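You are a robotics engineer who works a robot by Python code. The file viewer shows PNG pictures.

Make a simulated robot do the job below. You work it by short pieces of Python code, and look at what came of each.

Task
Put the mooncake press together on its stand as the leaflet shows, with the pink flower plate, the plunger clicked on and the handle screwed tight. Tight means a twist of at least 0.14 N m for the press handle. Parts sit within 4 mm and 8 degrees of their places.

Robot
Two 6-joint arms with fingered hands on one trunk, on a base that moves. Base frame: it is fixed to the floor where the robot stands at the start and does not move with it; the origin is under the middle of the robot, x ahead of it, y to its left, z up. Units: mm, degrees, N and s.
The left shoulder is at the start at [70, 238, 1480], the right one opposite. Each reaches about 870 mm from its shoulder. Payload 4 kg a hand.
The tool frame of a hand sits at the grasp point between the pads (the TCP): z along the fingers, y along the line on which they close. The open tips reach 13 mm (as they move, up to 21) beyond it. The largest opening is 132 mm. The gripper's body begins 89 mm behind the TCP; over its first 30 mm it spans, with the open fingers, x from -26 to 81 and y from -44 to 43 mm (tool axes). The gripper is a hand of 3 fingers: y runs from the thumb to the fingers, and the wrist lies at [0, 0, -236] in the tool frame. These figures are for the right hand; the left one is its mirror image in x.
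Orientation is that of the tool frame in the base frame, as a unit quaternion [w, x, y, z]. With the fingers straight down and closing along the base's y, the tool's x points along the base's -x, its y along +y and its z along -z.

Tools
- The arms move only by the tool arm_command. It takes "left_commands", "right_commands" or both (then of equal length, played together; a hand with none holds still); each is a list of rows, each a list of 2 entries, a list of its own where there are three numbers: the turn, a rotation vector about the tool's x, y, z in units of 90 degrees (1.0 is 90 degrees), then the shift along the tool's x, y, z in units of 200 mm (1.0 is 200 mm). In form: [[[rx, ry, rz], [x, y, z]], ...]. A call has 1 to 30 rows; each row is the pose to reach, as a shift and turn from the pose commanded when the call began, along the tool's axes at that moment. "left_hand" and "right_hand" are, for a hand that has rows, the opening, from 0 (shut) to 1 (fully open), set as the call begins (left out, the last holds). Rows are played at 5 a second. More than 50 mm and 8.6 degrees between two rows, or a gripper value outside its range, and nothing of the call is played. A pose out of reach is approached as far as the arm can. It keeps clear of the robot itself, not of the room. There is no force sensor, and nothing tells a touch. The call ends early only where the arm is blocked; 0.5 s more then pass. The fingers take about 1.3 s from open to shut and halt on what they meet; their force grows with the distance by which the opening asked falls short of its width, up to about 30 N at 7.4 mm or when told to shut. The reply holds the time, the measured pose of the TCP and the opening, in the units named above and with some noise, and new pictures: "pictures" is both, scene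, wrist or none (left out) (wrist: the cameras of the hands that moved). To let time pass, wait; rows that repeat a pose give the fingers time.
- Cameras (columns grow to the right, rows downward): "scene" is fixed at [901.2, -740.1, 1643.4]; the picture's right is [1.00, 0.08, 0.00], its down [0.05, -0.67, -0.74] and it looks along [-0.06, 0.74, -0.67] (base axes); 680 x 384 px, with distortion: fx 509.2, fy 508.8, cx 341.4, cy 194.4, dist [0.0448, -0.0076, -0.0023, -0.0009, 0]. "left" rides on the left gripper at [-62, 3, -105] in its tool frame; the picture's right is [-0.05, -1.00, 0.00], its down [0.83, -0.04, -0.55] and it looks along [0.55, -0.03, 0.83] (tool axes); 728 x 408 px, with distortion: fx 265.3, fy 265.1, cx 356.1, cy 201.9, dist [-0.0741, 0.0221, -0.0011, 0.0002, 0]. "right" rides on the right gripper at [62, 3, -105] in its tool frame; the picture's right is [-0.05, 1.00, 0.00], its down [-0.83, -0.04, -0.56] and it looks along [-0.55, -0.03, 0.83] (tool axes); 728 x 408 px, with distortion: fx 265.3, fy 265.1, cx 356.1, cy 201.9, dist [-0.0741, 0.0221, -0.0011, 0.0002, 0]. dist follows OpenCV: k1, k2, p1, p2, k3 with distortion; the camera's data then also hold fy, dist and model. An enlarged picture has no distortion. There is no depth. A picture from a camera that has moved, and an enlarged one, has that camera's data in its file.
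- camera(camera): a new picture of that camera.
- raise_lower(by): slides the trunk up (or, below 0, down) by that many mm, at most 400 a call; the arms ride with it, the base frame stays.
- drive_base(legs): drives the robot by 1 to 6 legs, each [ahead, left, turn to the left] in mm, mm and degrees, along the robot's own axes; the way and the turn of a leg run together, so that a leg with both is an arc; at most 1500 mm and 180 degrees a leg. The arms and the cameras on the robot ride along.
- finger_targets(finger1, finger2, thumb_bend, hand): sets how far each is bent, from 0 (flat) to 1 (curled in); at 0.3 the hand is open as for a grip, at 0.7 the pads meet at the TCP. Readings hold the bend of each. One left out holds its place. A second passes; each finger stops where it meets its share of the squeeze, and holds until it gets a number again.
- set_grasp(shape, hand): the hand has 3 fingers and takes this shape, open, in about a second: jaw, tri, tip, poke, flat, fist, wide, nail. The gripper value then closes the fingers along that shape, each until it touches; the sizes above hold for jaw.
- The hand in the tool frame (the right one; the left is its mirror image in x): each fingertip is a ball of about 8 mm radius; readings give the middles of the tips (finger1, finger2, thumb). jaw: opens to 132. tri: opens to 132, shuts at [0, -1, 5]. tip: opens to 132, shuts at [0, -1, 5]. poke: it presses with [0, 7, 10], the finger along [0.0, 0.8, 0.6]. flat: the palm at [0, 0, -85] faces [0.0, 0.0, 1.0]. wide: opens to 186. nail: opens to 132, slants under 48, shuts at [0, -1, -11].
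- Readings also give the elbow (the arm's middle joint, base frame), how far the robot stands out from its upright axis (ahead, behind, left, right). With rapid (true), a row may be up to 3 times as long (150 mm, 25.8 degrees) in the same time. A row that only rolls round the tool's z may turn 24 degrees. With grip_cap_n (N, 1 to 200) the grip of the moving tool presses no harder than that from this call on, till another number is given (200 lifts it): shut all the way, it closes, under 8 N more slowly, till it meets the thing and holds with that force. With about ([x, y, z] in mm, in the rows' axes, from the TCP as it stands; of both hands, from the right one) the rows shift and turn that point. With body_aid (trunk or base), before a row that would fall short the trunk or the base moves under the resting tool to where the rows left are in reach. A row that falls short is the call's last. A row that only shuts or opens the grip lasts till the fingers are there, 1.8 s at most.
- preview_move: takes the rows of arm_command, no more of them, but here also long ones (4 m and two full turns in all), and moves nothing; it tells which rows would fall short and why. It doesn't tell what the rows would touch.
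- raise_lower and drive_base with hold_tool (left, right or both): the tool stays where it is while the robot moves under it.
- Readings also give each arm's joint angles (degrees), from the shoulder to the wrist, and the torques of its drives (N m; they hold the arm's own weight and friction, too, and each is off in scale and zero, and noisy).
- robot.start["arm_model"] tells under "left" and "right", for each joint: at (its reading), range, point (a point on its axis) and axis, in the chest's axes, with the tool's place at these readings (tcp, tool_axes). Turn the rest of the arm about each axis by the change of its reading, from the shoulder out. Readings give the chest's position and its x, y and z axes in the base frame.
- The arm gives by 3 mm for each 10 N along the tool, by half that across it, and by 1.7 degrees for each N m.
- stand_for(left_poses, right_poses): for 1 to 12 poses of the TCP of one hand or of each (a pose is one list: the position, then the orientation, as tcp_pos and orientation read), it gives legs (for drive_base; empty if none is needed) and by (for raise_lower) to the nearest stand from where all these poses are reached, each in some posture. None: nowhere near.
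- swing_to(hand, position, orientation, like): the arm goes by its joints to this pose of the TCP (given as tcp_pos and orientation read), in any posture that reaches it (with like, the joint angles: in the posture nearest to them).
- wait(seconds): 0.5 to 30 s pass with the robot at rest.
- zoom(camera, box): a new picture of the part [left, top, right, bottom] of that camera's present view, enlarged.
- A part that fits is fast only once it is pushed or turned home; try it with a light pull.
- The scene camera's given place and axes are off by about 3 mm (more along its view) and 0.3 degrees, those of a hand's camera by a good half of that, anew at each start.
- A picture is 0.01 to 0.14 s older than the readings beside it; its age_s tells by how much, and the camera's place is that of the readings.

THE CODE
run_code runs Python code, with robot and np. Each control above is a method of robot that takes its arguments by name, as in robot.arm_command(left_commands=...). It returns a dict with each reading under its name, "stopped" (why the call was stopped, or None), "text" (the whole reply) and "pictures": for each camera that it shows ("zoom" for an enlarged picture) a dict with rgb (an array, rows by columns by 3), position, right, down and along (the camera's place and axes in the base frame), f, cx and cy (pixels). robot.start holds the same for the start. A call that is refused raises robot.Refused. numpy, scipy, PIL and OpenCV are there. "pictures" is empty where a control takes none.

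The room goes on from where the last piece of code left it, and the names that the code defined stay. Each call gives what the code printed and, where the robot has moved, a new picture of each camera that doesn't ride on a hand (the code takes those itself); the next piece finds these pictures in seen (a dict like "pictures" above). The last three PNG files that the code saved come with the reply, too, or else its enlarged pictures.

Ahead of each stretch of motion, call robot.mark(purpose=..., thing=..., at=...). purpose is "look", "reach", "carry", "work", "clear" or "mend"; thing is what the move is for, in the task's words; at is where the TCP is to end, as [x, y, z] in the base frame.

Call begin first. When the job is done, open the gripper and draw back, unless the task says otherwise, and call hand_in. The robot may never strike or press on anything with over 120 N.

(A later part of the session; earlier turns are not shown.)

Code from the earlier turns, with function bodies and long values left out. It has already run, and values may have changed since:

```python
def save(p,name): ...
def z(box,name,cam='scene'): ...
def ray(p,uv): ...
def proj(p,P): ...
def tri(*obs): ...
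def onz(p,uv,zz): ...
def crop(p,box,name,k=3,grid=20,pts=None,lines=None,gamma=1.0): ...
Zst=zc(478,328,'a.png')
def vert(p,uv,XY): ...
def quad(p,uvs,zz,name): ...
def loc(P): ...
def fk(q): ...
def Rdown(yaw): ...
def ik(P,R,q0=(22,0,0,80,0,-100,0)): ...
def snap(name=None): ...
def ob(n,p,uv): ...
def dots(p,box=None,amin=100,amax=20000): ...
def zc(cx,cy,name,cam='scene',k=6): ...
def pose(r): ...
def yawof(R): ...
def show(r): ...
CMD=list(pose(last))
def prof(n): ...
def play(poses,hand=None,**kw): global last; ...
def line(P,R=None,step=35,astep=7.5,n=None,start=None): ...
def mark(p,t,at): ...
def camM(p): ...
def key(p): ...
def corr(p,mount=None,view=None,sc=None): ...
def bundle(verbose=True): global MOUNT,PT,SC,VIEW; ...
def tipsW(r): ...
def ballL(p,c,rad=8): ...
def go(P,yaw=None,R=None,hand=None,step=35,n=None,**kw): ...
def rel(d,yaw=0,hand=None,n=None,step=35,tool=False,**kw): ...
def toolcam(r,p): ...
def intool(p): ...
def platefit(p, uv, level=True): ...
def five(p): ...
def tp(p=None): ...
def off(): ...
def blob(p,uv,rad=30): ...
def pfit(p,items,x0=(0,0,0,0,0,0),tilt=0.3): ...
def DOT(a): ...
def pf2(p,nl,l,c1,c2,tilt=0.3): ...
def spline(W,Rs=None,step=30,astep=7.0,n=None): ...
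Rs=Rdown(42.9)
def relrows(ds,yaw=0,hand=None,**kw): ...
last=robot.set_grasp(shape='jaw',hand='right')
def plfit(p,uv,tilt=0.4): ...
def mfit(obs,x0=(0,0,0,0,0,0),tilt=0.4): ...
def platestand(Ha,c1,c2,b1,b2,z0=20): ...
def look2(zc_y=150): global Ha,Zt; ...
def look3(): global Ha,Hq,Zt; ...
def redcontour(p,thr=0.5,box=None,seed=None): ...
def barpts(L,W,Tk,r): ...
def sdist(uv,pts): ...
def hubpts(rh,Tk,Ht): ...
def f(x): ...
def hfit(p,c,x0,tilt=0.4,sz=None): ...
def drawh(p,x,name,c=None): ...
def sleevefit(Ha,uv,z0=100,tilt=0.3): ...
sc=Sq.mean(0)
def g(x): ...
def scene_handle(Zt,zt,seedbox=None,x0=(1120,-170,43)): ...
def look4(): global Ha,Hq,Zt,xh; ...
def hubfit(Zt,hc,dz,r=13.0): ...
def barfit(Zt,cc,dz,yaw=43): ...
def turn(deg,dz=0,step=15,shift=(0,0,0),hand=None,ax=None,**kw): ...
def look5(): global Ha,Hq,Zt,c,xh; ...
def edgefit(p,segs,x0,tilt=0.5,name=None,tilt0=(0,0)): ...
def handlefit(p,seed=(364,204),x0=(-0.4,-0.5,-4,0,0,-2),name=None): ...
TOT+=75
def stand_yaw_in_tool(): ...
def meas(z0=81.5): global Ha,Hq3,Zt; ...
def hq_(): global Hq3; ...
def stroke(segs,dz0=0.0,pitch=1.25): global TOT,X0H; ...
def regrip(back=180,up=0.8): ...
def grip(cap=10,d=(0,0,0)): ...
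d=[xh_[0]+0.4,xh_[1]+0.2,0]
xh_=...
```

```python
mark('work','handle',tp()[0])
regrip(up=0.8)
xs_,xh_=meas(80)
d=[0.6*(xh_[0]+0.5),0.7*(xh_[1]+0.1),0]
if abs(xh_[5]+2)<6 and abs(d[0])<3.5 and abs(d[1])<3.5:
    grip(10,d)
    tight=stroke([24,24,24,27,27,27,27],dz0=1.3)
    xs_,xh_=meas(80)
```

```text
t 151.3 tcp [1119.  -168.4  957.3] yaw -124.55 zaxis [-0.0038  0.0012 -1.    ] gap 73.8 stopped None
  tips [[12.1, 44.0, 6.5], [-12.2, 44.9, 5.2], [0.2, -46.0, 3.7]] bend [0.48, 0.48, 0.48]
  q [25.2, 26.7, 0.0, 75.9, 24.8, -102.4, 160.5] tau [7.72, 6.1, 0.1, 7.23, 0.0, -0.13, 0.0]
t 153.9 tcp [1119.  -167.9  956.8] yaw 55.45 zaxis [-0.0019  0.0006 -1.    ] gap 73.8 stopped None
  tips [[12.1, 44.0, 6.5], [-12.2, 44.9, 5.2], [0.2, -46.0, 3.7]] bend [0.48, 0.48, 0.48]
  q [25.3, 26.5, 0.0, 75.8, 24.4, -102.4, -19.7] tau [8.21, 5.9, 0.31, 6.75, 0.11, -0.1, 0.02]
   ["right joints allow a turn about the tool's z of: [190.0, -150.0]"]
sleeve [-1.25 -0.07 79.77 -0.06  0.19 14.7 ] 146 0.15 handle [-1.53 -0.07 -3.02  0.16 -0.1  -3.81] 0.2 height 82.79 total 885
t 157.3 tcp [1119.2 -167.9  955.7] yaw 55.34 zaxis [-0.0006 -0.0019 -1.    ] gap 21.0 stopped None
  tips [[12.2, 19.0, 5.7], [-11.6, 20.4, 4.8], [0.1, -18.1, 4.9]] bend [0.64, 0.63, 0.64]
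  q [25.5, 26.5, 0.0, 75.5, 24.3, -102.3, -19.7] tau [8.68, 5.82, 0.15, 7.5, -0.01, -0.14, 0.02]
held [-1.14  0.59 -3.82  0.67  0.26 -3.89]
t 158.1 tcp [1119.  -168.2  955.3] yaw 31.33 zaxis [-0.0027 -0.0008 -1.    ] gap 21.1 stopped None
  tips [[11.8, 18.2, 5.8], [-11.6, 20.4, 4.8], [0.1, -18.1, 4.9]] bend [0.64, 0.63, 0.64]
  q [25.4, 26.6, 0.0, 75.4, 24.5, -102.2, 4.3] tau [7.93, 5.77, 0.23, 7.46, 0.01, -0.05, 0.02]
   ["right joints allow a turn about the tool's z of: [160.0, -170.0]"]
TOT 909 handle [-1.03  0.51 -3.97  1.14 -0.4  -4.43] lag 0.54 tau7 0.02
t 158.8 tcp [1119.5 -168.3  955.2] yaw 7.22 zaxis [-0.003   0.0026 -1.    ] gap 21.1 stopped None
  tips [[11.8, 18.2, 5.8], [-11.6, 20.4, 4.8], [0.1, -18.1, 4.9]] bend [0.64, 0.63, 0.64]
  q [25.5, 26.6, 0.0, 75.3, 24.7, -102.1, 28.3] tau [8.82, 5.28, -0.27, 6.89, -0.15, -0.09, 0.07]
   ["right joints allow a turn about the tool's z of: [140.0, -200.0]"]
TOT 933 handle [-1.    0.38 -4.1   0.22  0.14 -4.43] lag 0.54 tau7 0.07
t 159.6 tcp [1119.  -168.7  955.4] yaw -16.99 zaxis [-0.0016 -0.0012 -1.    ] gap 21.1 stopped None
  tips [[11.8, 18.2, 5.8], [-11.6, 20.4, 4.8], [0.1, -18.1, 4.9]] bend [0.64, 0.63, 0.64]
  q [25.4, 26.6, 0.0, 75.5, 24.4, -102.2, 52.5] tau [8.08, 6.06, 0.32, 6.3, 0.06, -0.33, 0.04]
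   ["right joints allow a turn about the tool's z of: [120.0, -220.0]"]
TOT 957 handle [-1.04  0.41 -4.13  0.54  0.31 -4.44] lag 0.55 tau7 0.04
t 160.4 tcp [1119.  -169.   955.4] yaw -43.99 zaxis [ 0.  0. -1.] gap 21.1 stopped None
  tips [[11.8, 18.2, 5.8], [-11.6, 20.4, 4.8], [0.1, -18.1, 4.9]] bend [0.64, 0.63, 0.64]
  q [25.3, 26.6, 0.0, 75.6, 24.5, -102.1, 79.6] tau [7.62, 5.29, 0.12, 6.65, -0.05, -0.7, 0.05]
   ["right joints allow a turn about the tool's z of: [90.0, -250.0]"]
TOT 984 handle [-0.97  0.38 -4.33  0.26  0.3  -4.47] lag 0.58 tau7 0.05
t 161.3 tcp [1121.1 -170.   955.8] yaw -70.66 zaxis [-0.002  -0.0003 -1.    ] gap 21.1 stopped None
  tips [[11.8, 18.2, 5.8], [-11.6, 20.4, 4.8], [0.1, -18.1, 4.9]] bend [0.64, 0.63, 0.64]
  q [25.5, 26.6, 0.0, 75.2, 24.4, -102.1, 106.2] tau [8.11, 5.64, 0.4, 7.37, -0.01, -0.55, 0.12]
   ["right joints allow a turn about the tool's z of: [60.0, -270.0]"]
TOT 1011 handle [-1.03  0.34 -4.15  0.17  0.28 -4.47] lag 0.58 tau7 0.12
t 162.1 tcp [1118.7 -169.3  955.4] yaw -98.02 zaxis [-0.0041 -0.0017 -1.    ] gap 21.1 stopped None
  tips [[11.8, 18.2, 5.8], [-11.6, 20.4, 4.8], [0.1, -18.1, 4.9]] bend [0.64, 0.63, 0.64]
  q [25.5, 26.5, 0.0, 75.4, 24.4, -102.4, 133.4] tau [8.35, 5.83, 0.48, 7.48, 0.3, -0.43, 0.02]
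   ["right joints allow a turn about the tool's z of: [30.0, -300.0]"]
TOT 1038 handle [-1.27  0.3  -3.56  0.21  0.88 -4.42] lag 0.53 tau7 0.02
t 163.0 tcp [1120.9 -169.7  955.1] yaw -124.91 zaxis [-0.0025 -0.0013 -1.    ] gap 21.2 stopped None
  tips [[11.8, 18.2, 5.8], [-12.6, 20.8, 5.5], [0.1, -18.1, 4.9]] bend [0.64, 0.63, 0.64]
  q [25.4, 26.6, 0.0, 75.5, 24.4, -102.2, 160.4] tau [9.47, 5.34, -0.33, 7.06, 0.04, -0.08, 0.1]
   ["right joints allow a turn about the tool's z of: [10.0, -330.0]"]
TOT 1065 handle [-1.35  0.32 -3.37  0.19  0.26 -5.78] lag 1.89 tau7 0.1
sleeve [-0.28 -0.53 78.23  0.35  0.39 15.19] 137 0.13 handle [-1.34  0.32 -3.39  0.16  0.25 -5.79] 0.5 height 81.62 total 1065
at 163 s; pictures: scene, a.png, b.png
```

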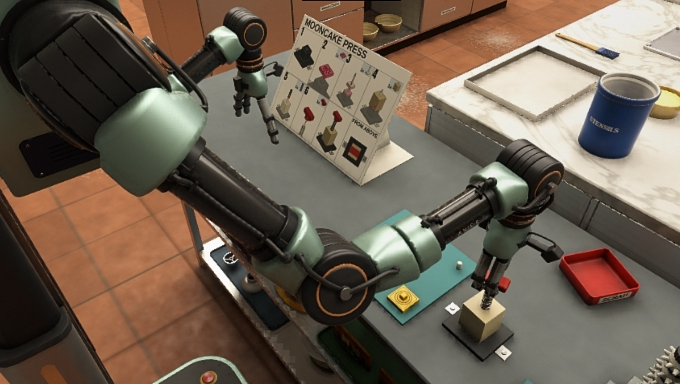

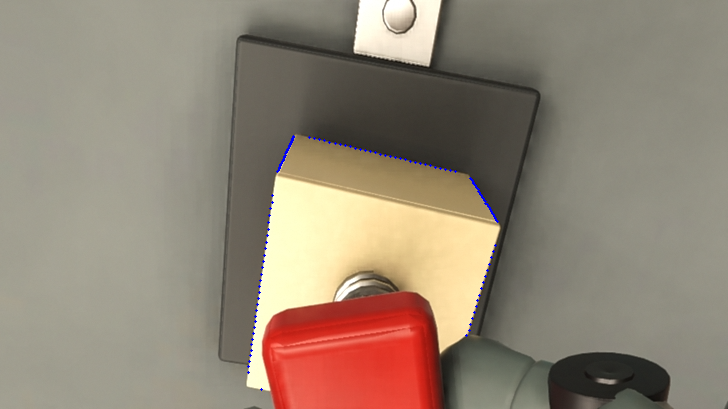

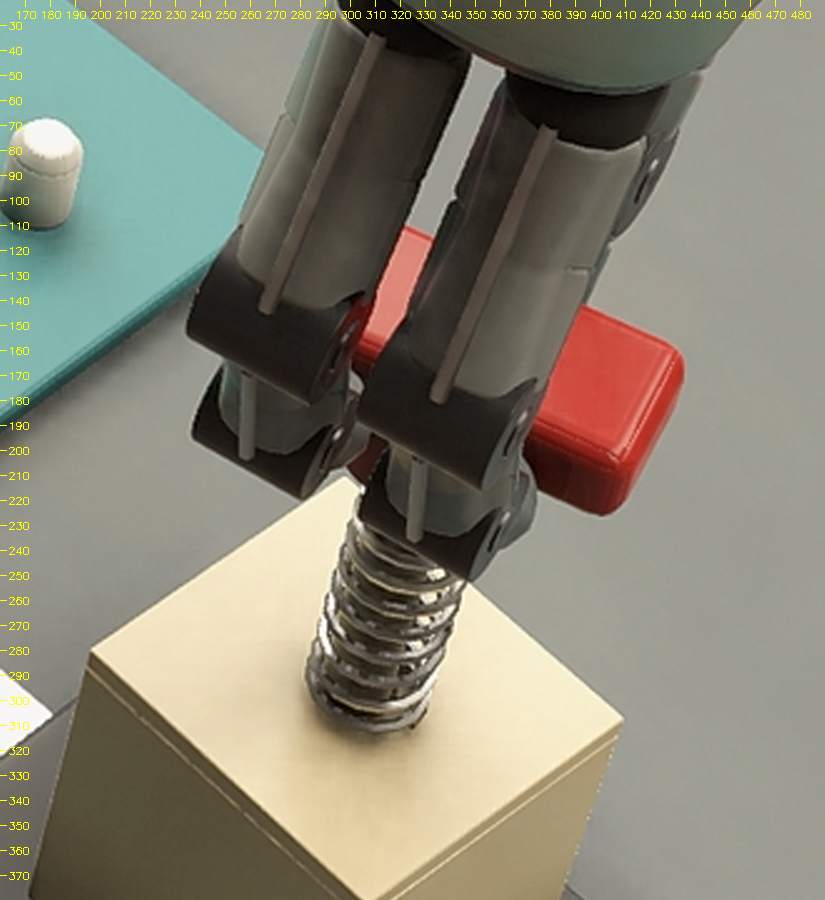

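```python
def tau7(n=12):
    global last
    T_=[]
    for i in range(n):
        last=robot.wait(seconds=0.5);T_.append(last['right_joint torques'][6])
    return round(float(np.mean(T_)),3),round(float(np.std(T_)/np.sqrt(n)),3)
mark('work','handle',tp()[0])
regrip(back=184,up=1.2)
xs_,xh_=meas(80)
d=[0.6*(xh_[0]+0.5),0.7*(xh_[1]+0.1),0]
if abs(xh_[5]+2)<6 and abs(d[0])<3.5 and abs(d[1])<3.5:
    grip(20,d)
    T0=tau7(10);print('zero',T0)
    xs_,xh_=meas(80)
```

```text
t 164.2 tcp [1119.9 -169.6  957.3] yaw -124.80 zaxis [-0.0006 -0.0019 -1.    ] gap 70.9 stopped None
  tips [[12.4, 43.2, 5.4], [-12.1, 44.1, 5.0], [0.2, -44.8, 4.3]] bend [0.49, 0.48, 0.48]
  q [25.3, 26.7, 0.0, 75.8, 24.5, -102.4, 160.5] tau [8.38, 5.5, -0.08, 7.46, 0.11, -0.2, -0.04]
t 166.6 tcp [1119.4 -169.3  956.1] yaw 59.26 zaxis [-0.0039  0.0011 -1.    ] gap 73.7 stopped None
  tips [[12.3, 45.0, 4.8], [-11.9, 44.7, 4.9], [0.5, -45.5, 3.9]] bend [0.48, 0.48, 0.48]
  q [25.6, 26.6, 0.0, 75.3, 24.6, -102.4, -23.7] tau [8.17, 5.93, 0.36, 7.08, 0.2, -0.23, 0.09]
   ["right joints allow a turn about the tool's z of: [190.0, -140.0]"]
sleeve [-0.49 -0.24 79.84 -0.19 -0.03 18.81] 146 0.11 handle [-0.44 -0.36 -2.27  0.07 -0.35 -2.09] 0.2 height 82.11 total 1065
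t 170.2 tcp [1121.  -169.3  956.5] yaw 58.93 zaxis [-0.0044 -0.0009 -1.    ] gap 21.0 stopped None
  tips [[12.3, 18.0, 5.6], [-12.6, 19.4, 5.2], [-0.2, -19.4, 3.7]] bend [0.64, 0.63, 0.64]
  q [25.4, 26.8, 0.0, 75.4, 24.7, -102.3, -23.4] tau [8.55, 6.51, 0.63, 7.6, -0.09, -0.22, 0.1]
zero (0.035, 0.006)
sleeve [-0.23  0.23 79.32 -0.18  0.24 18.81] 138 0.11 handle [-0.62  0.13 -2.94  0.21  0.12 -2.08] 0.5 height 82.26 total 1065
at 175 s; pictures: scene, a.png, b.png
```

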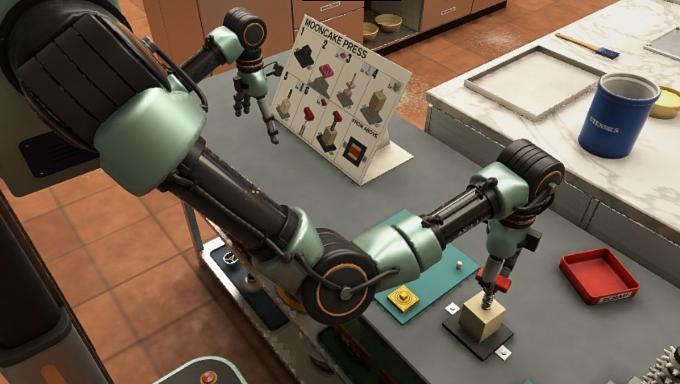

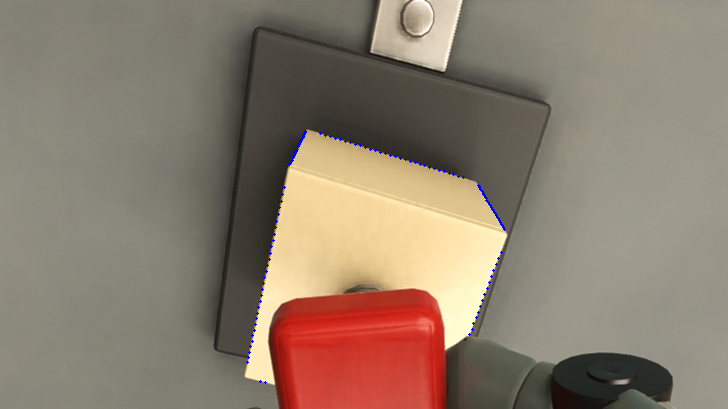

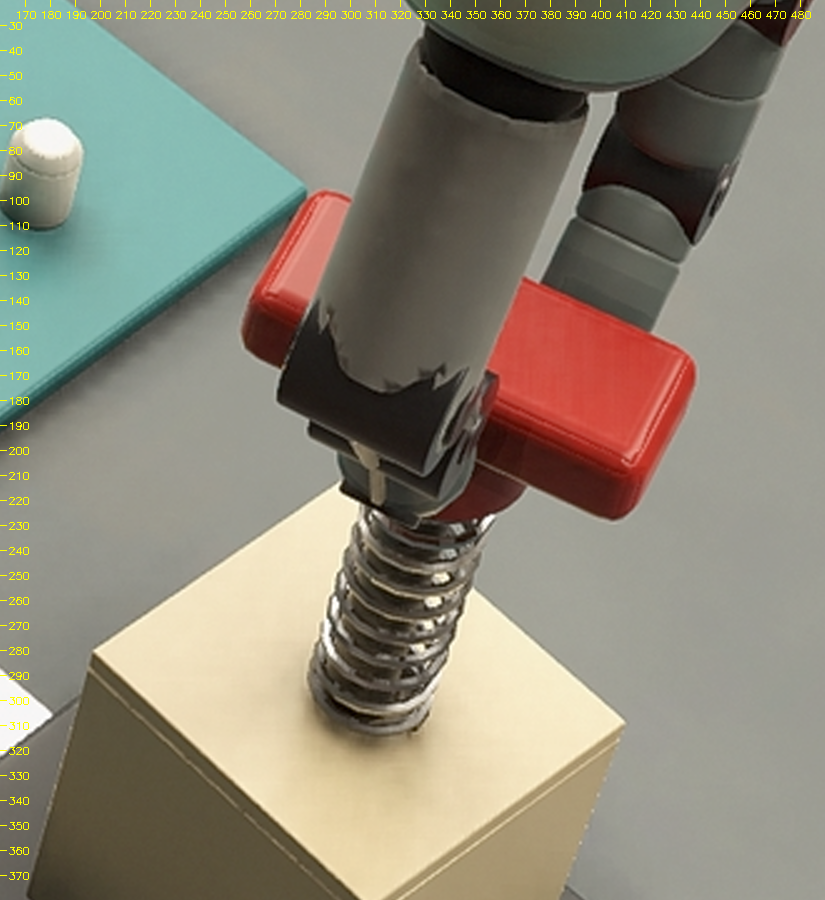

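```python
def tighten(a,dz=0,n=8):
    global TOT
    turn(a,dz=dz,step=4,ax=np.zeros(3));TOT+=a
    t=tau7(n);xs_,xh_=meas(79)
    print('TWIST',round(t[0]-0.03,3),'+-',t[1],'handle-sleeve',round(xh_[5]-xs_[5],1),'handle-stand',round(xh_[5]-(yawof(tp()[1])-42.7),1),'in hand',xh_[5])
mark('work','handle',tp()[0])
tighten(10,dz=2.0)
```

```text
t 176.5 tcp [1118.9 -168.9  955.6] yaw 49.40 zaxis [ 0.  0. -1.] gap 21.0 stopped None
  tips [[12.3, 18.0, 5.6], [-12.6, 19.4, 5.2], [-0.2, -19.4, 3.7]] bend [0.64, 0.63, 0.64]
  q [25.4, 26.7, 0.0, 75.2, 24.7, -102.0, -13.8] tau [6.64, 5.77, 0.31, 5.43, 0.01, -0.02, 0.31]
   ["right joints allow a turn about the tool's z of: [180.0, -150.0]"]
sleeve [-0.61 -0.12 78.81  0.01  0.02  9.45] 132 0.14 handle [-0.58  0.11 -3.33  0.35 -0.23 -3.81] 0.5 height 82.14 total 1075
TWIST 0.2 +- 0.014 handle-sleeve -13.3 handle-stand -10.4 in hand -3.81
at 181 s; pictures: scene, a.png, b.png
```

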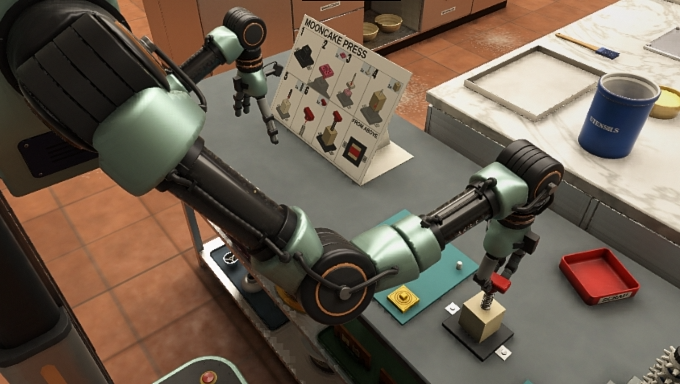

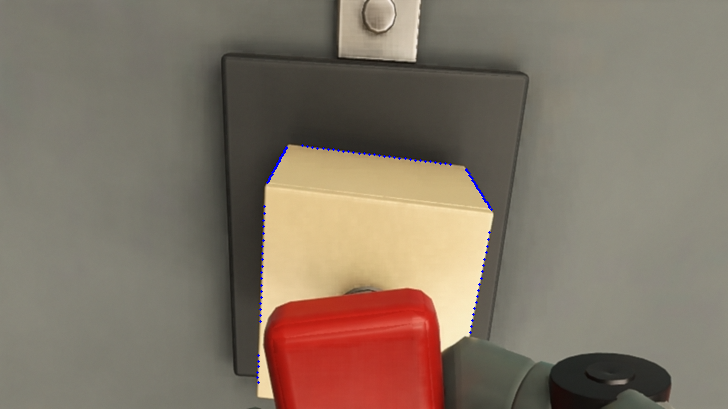

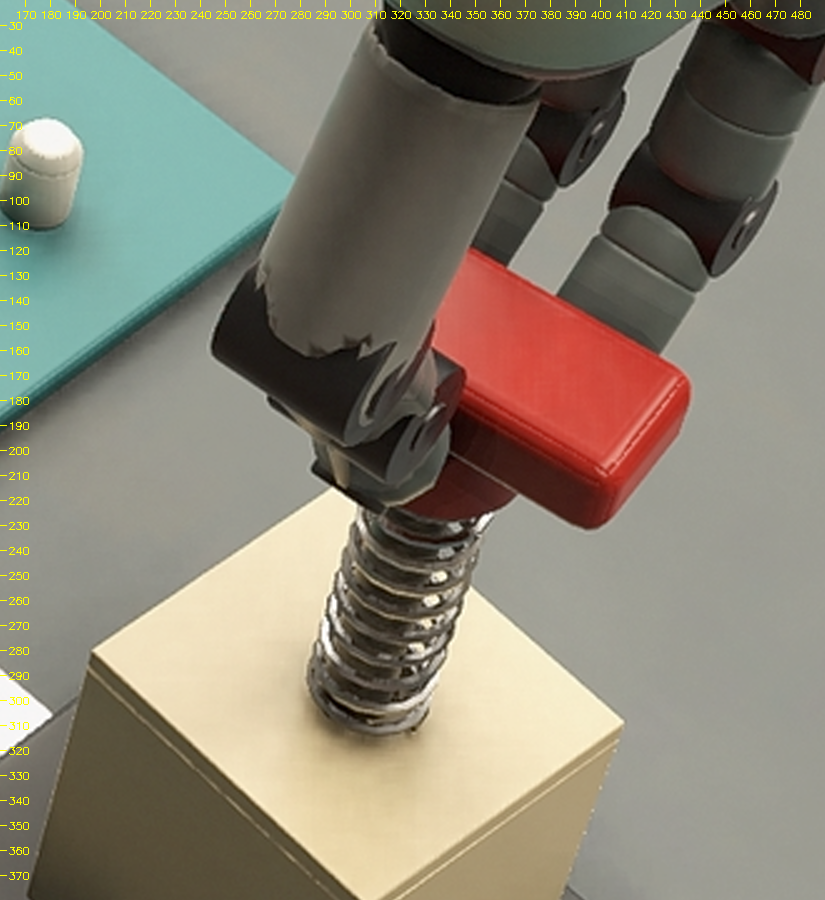

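```python
mark('work','handle',tp()[0])
tighten(5,dz=0.3,n=6)
```

```text
t 181.2 tcp [1118.7 -168.5  955.5] yaw 44.72 zaxis [-0.0011  0.0026 -1.    ] gap 20.9 stopped None
  tips [[12.3, 18.0, 5.6], [-12.6, 19.4, 5.2], [-0.2, -19.4, 3.7]] bend [0.64, 0.63, 0.64]
  q [25.3, 26.6, 0.0, 75.3, 24.6, -101.9, -9.2] tau [5.41, 3.82, 0.44, 5.17, 0.36, -0.24, 0.29]
   ["right joints allow a turn about the tool's z of: [180.0, -160.0]"]
sleeve [-0.92 -0.27 78.55  0.17  0.03  4.79] 128 0.15 handle [-0.61  0.08 -3.55  0.29 -0.23 -4.37] 0.4 height 82.1 total 1080
TWIST 0.275 +- 0.009 handle-sleeve -9.2 handle-stand -6.4 in hand -4.37
at 184 s; pictures: scene, a.png, b.png
```

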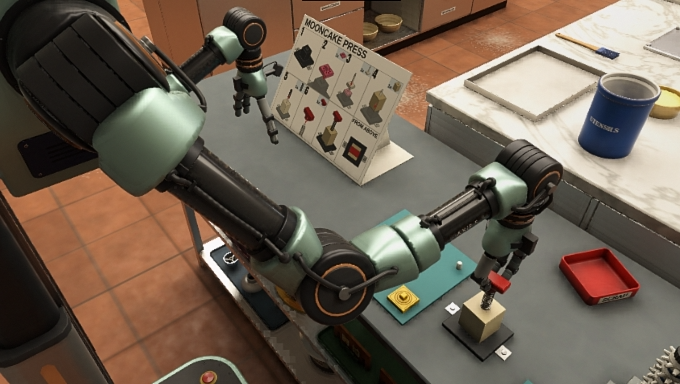

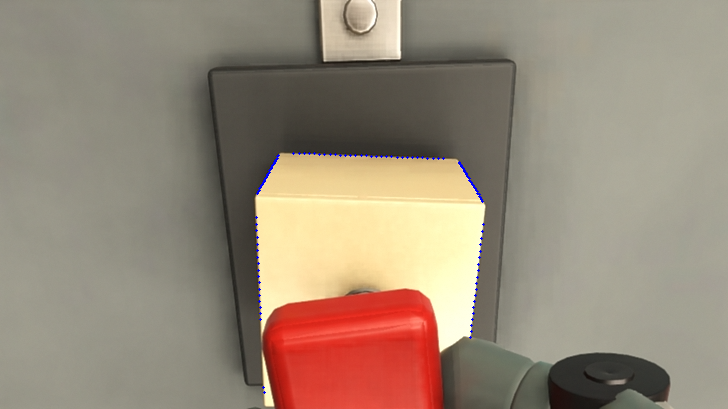

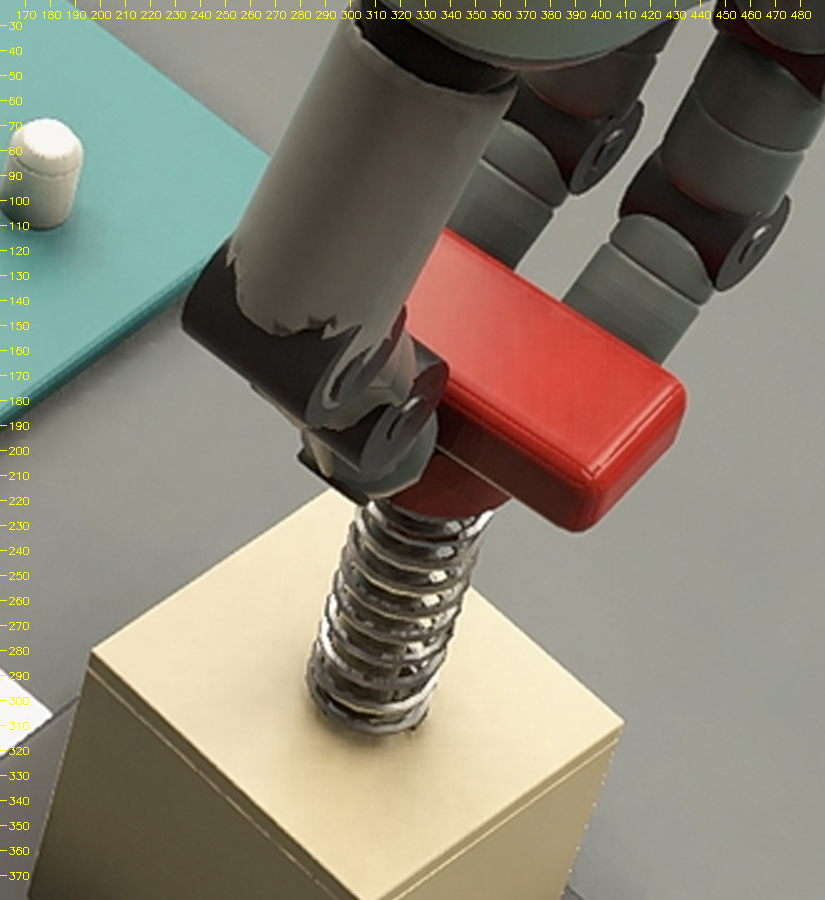

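```python
mark('work','handle',tp()[0])
tighten(3.6,dz=0,n=6)
```

```text
t 184.8 tcp [1118.9 -168.4  955.5] yaw 40.97 zaxis [ 0.0017  0.0036 -1.    ] gap 21.3 stopped None
  tips [[12.3, 18.0, 5.6], [-12.6, 19.4, 5.2], [-0.2, -19.4, 3.7]] bend [0.64, 0.63, 0.64]
  q [25.3, 26.6, 0.0, 75.4, 24.5, -101.9, -5.5] tau [7.33, 4.67, 0.29, 5.7, 0.09, 0.11, 0.33]
   ["right joints allow a turn about the tool's z of: [170.0, -160.0]"]
sleeve [-0.81 -0.41 78.63  0.22  0.09  1.12] 125 0.13 handle [-0.6   0.04 -3.49  0.4  -0.15 -4.79] 0.4 height 82.12 total 1083.6
TWIST 0.312 +- 0.024 handle-sleeve -5.9 handle-stand -3.0 in hand -4.79
at 188 s; pictures: scene, a.png, b.png
```

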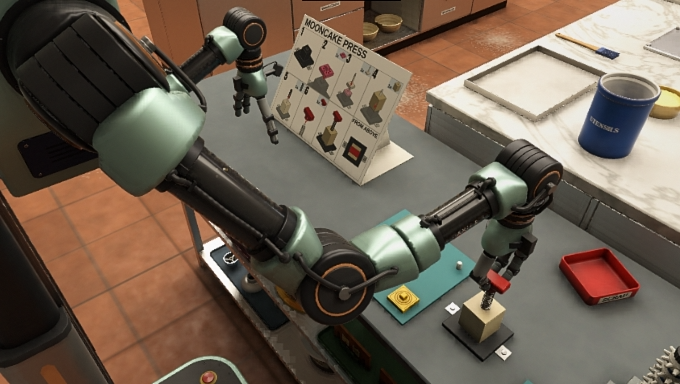

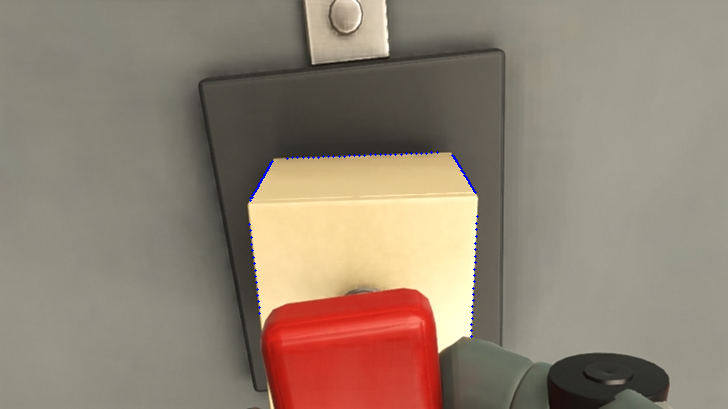

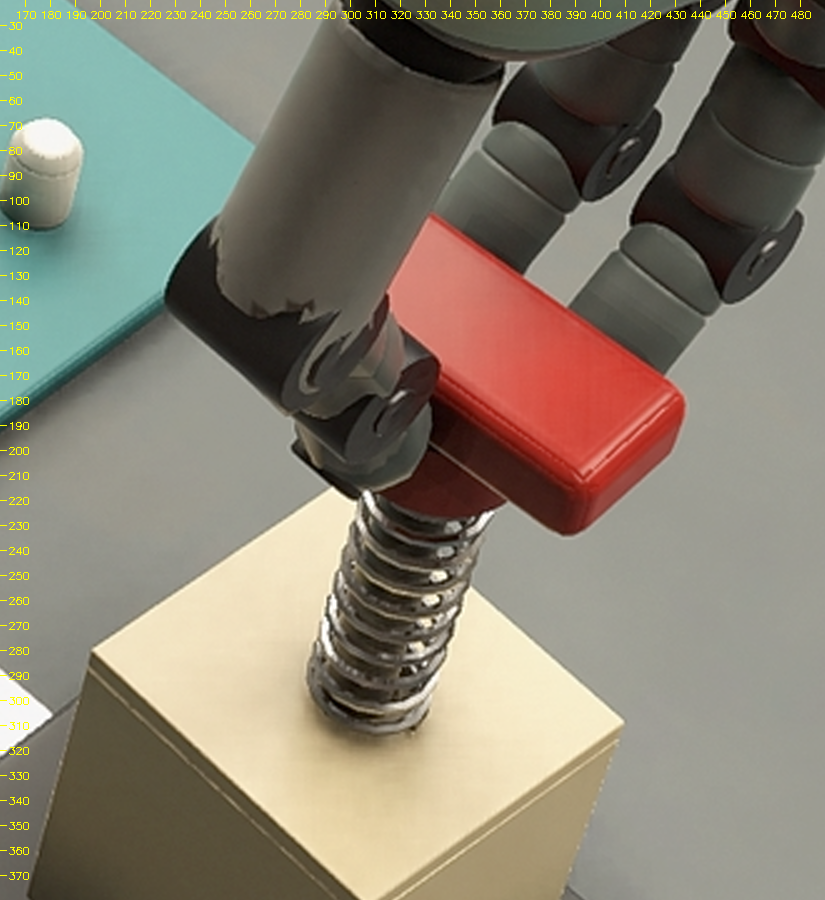

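```python
mark('work','handle',tp()[0])
tighten(2.0,dz=0,n=4)
mark('clear','handle',tp()[0]+[0,0,1])
play([(CMD[0]+[0,0,dz],CMD[1]) for dz in (0.5,1.0,2.0,2.5,2.5)],hand=90/132)
xs_,xh_=meas(80)
print('handle-sleeve',round(xh_[5]-xs_[5],1),'handle-stand',round(xh_[5]-(yawof(tp()[1])-42.7),1))
```

```text
t 188.3 tcp [1118.6 -169.1  955.4] yaw 39.18 zaxis [ 0.0009  0.0018 -1.    ] gap 21.3 stopped None
  tips [[12.3, 18.0, 5.6], [-12.6, 19.4, 5.2], [-0.2, -19.4, 3.7]] bend [0.64, 0.63, 0.64]
  q [25.4, 26.6, 0.0, 75.4, 24.5, -102.0, -3.7] tau [8.04, 5.41, -0.09, 6.7, 0.2, 0.0, 0.43]
   ["right joints allow a turn about the tool's z of: [170.0, -160.0]"]
sleeve [-0.8  -0.31 78.86  0.17  0.07 -0.75] 125 0.14 handle [-0.59  0.04 -3.38  0.56 -0.23 -5.05] 0.4 height 82.24 total 1085.6
TWIST 0.347 +- 0.017 handle-sleeve -4.3 handle-stand -1.5 in hand -5.05
t 192.8 tcp [1118.9 -168.7  956. ] yaw 38.82 zaxis [-0.0009  0.0027 -1.    ] gap 88.4 stopped None
  tips [[12.4, 51.5, 5.6], [-12.1, 51.9, 6.3], [0.1, -53.3, 4.1]] bend [0.43, 0.43, 0.44]
  q [25.2, 26.7, 0.0, 75.8, 24.7, -102.2, -3.1] tau [7.68, 6.16, -0.05, 7.3, 0.16, -0.17, 0.05]
sleeve [-0.38  0.07 79.43  0.11  0.11 -1.23] 134 0.12 handle [-0.36  0.17 -2.72  0.32 -0.25 -5.7 ] 0.3 height 82.15 total 1085.6
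handle-sleeve -4.5 handle-stand -1.7
at 193 s; pictures: scene, a.png, b.png
```

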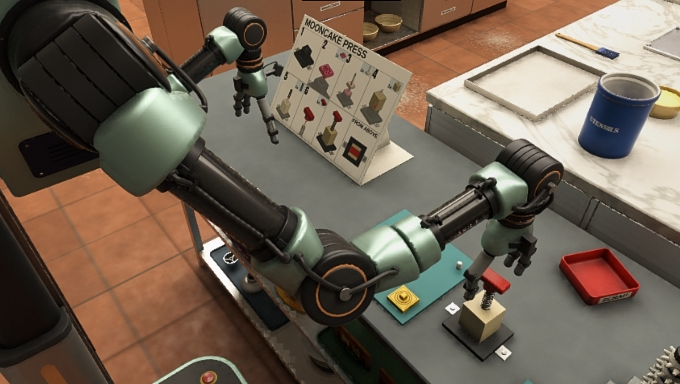

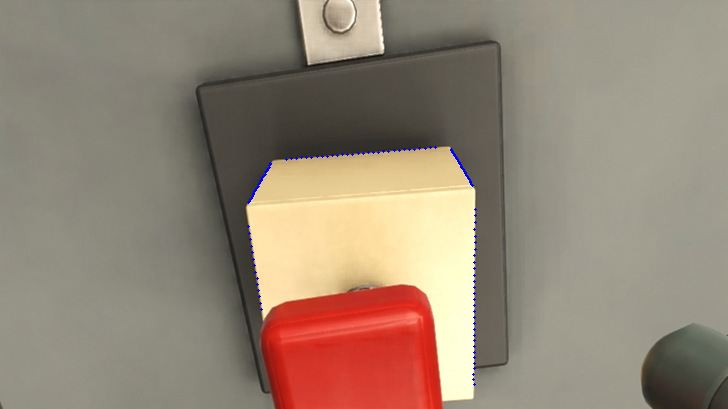

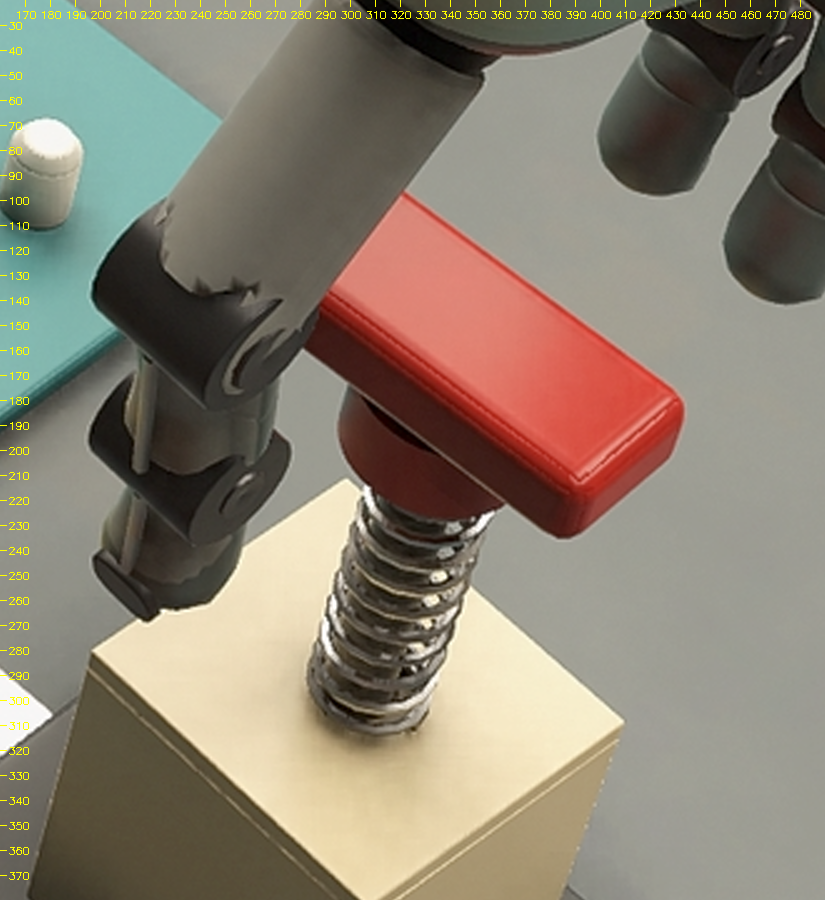

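```python
c0=CMD[0].copy();T=c0+Rs@np.array([150,15,-48])
mark('clear','handle',T)
play(spline([c0+[0,0,46],c0+Rs@np.array([50,5,-48]),T],Rs,step=28),hand=1.0)
Zf=zc(486,305,'a.png',k=3.6)
Zm=zc(410,268,'b.png',k=3)
v=snap('c.png')
Zf6=zc(486,305,None)
crop(Zf6,(190,0,480,385),'d.png',k=2.8,grid=10);
```

```text
t 194.9 tcp [1031.9  -58.3 1003.6] yaw 42.46 zaxis [ 0.0008  0.0018 -1.    ] gap 130.9 stopped None
  tips [[11.7, 73.9, 4.6], [-12.5, 74.2, 4.6], [-0.5, -75.6, 3.3]] bend [0.3, 0.3, 0.3]
  q [27.5, 8.3, 0.0, 88.0, 8.3, -115.4, -0.5] tau [8.52, 1.41, -0.17, 7.35, -0.03, -0.2, 0.07]
at 195 s; pictures: scene, b.png, c.png, d.png
```

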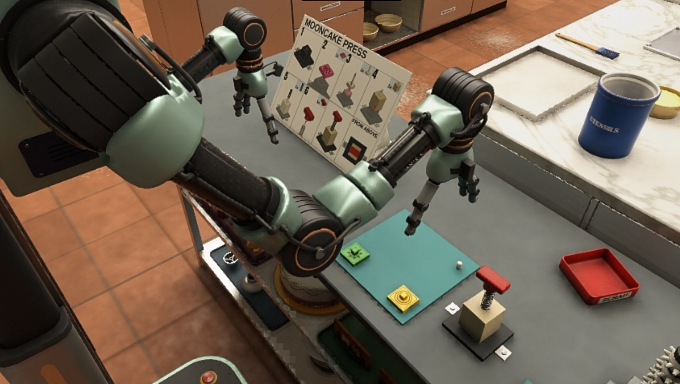

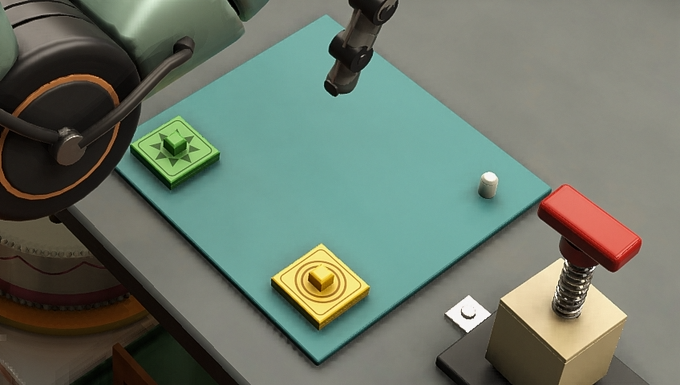

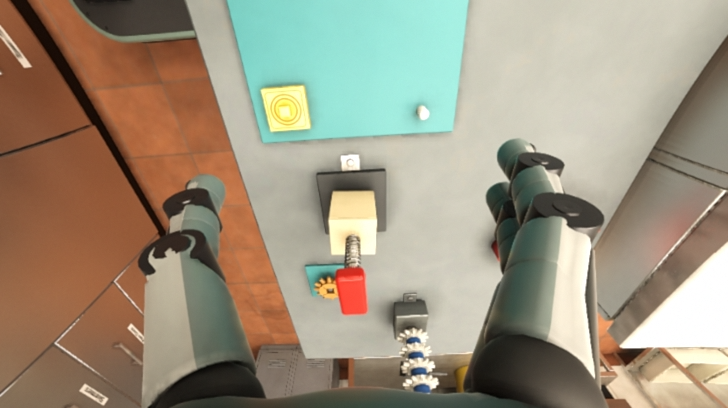

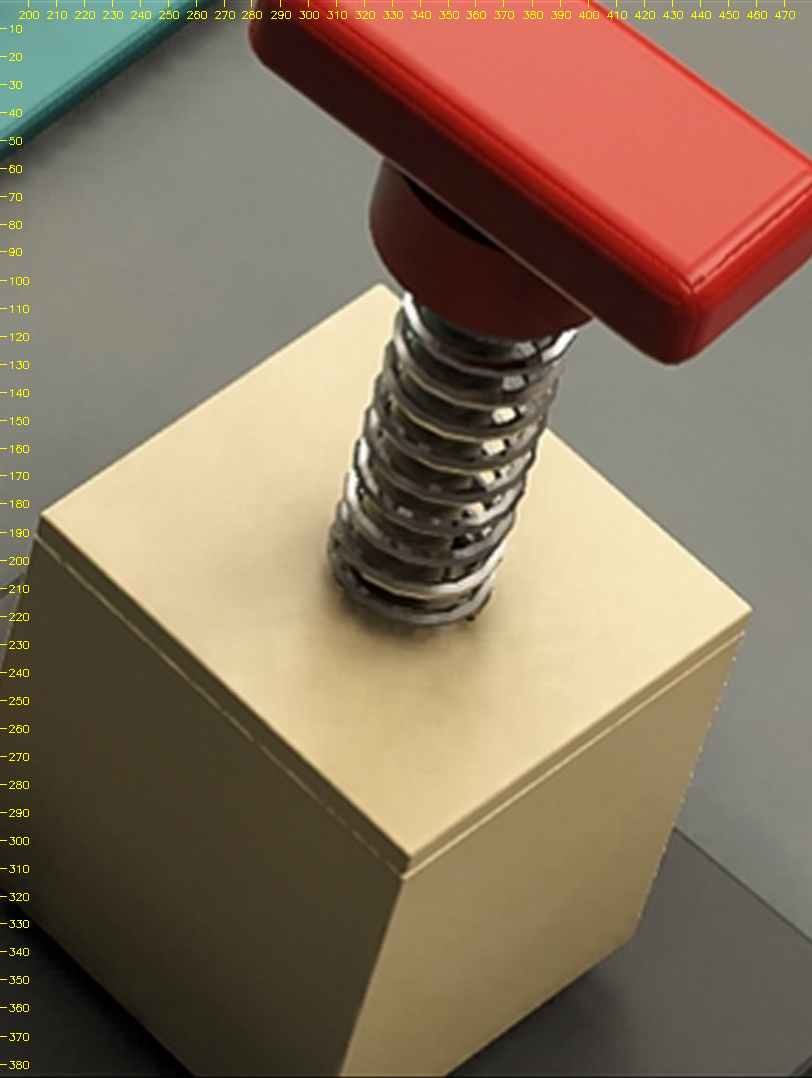

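```python
qs=corr(Zf6)
S2=quad(qs,[(204,183),(336.5,306),(458.5,217),(325.5,101)],873.3,'sleeve')
qp=corr(Zst);S0=quad(qp,[(258,106),(372,203),(467,126),(353,31)],848.3,'post')
print('sleeve - post axis',Rs.T@(S2.mean(0)-S0.mean(0)),'before the handle',Rs.T@(sc-S0.mean(0)))
print('spring foot - post axis',Rs.T@(onz(qs,(336.5,198),874.3)-S0.mean(0)))
Hf=zc(352,235,'a.png','right',k=2.4)
save(Zf,'b.png')
```

```text
sleeve c [1119.6 -168.1  873.3] len [53.3 53.2 53.  53. ] ang [ -50.    40.1  130.2 -140.2]
post c [1119.1 -169.8  848.3] len [44.3 44.  44.8 44.7] ang [ -46.5   42.4  132.7 -136.9]
sleeve - post axis [  0.80946931   1.51407883 -25.        ] before the handle [  1.61728455   1.44520212 -25.        ]
spring foot - post axis [ -0.10412532   2.78605193 -26.        ]
at 195 s; pictures: a.png, b.png
```

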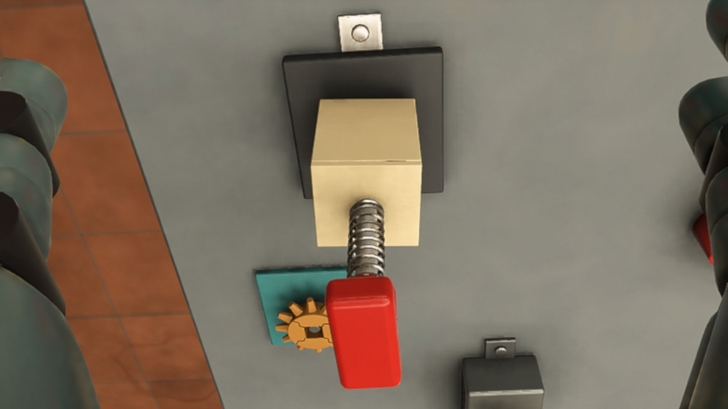

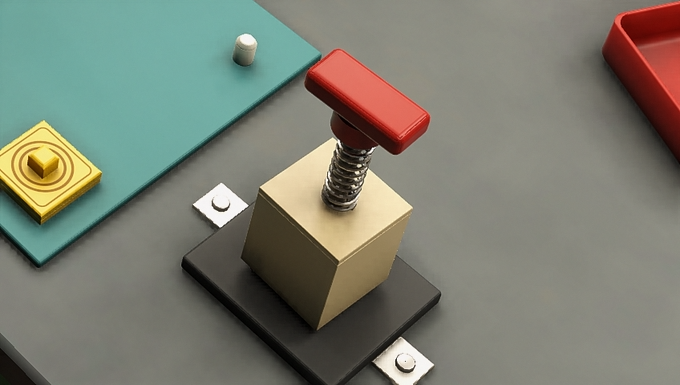

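Request:
hand_in()

```text
Handed in.
```

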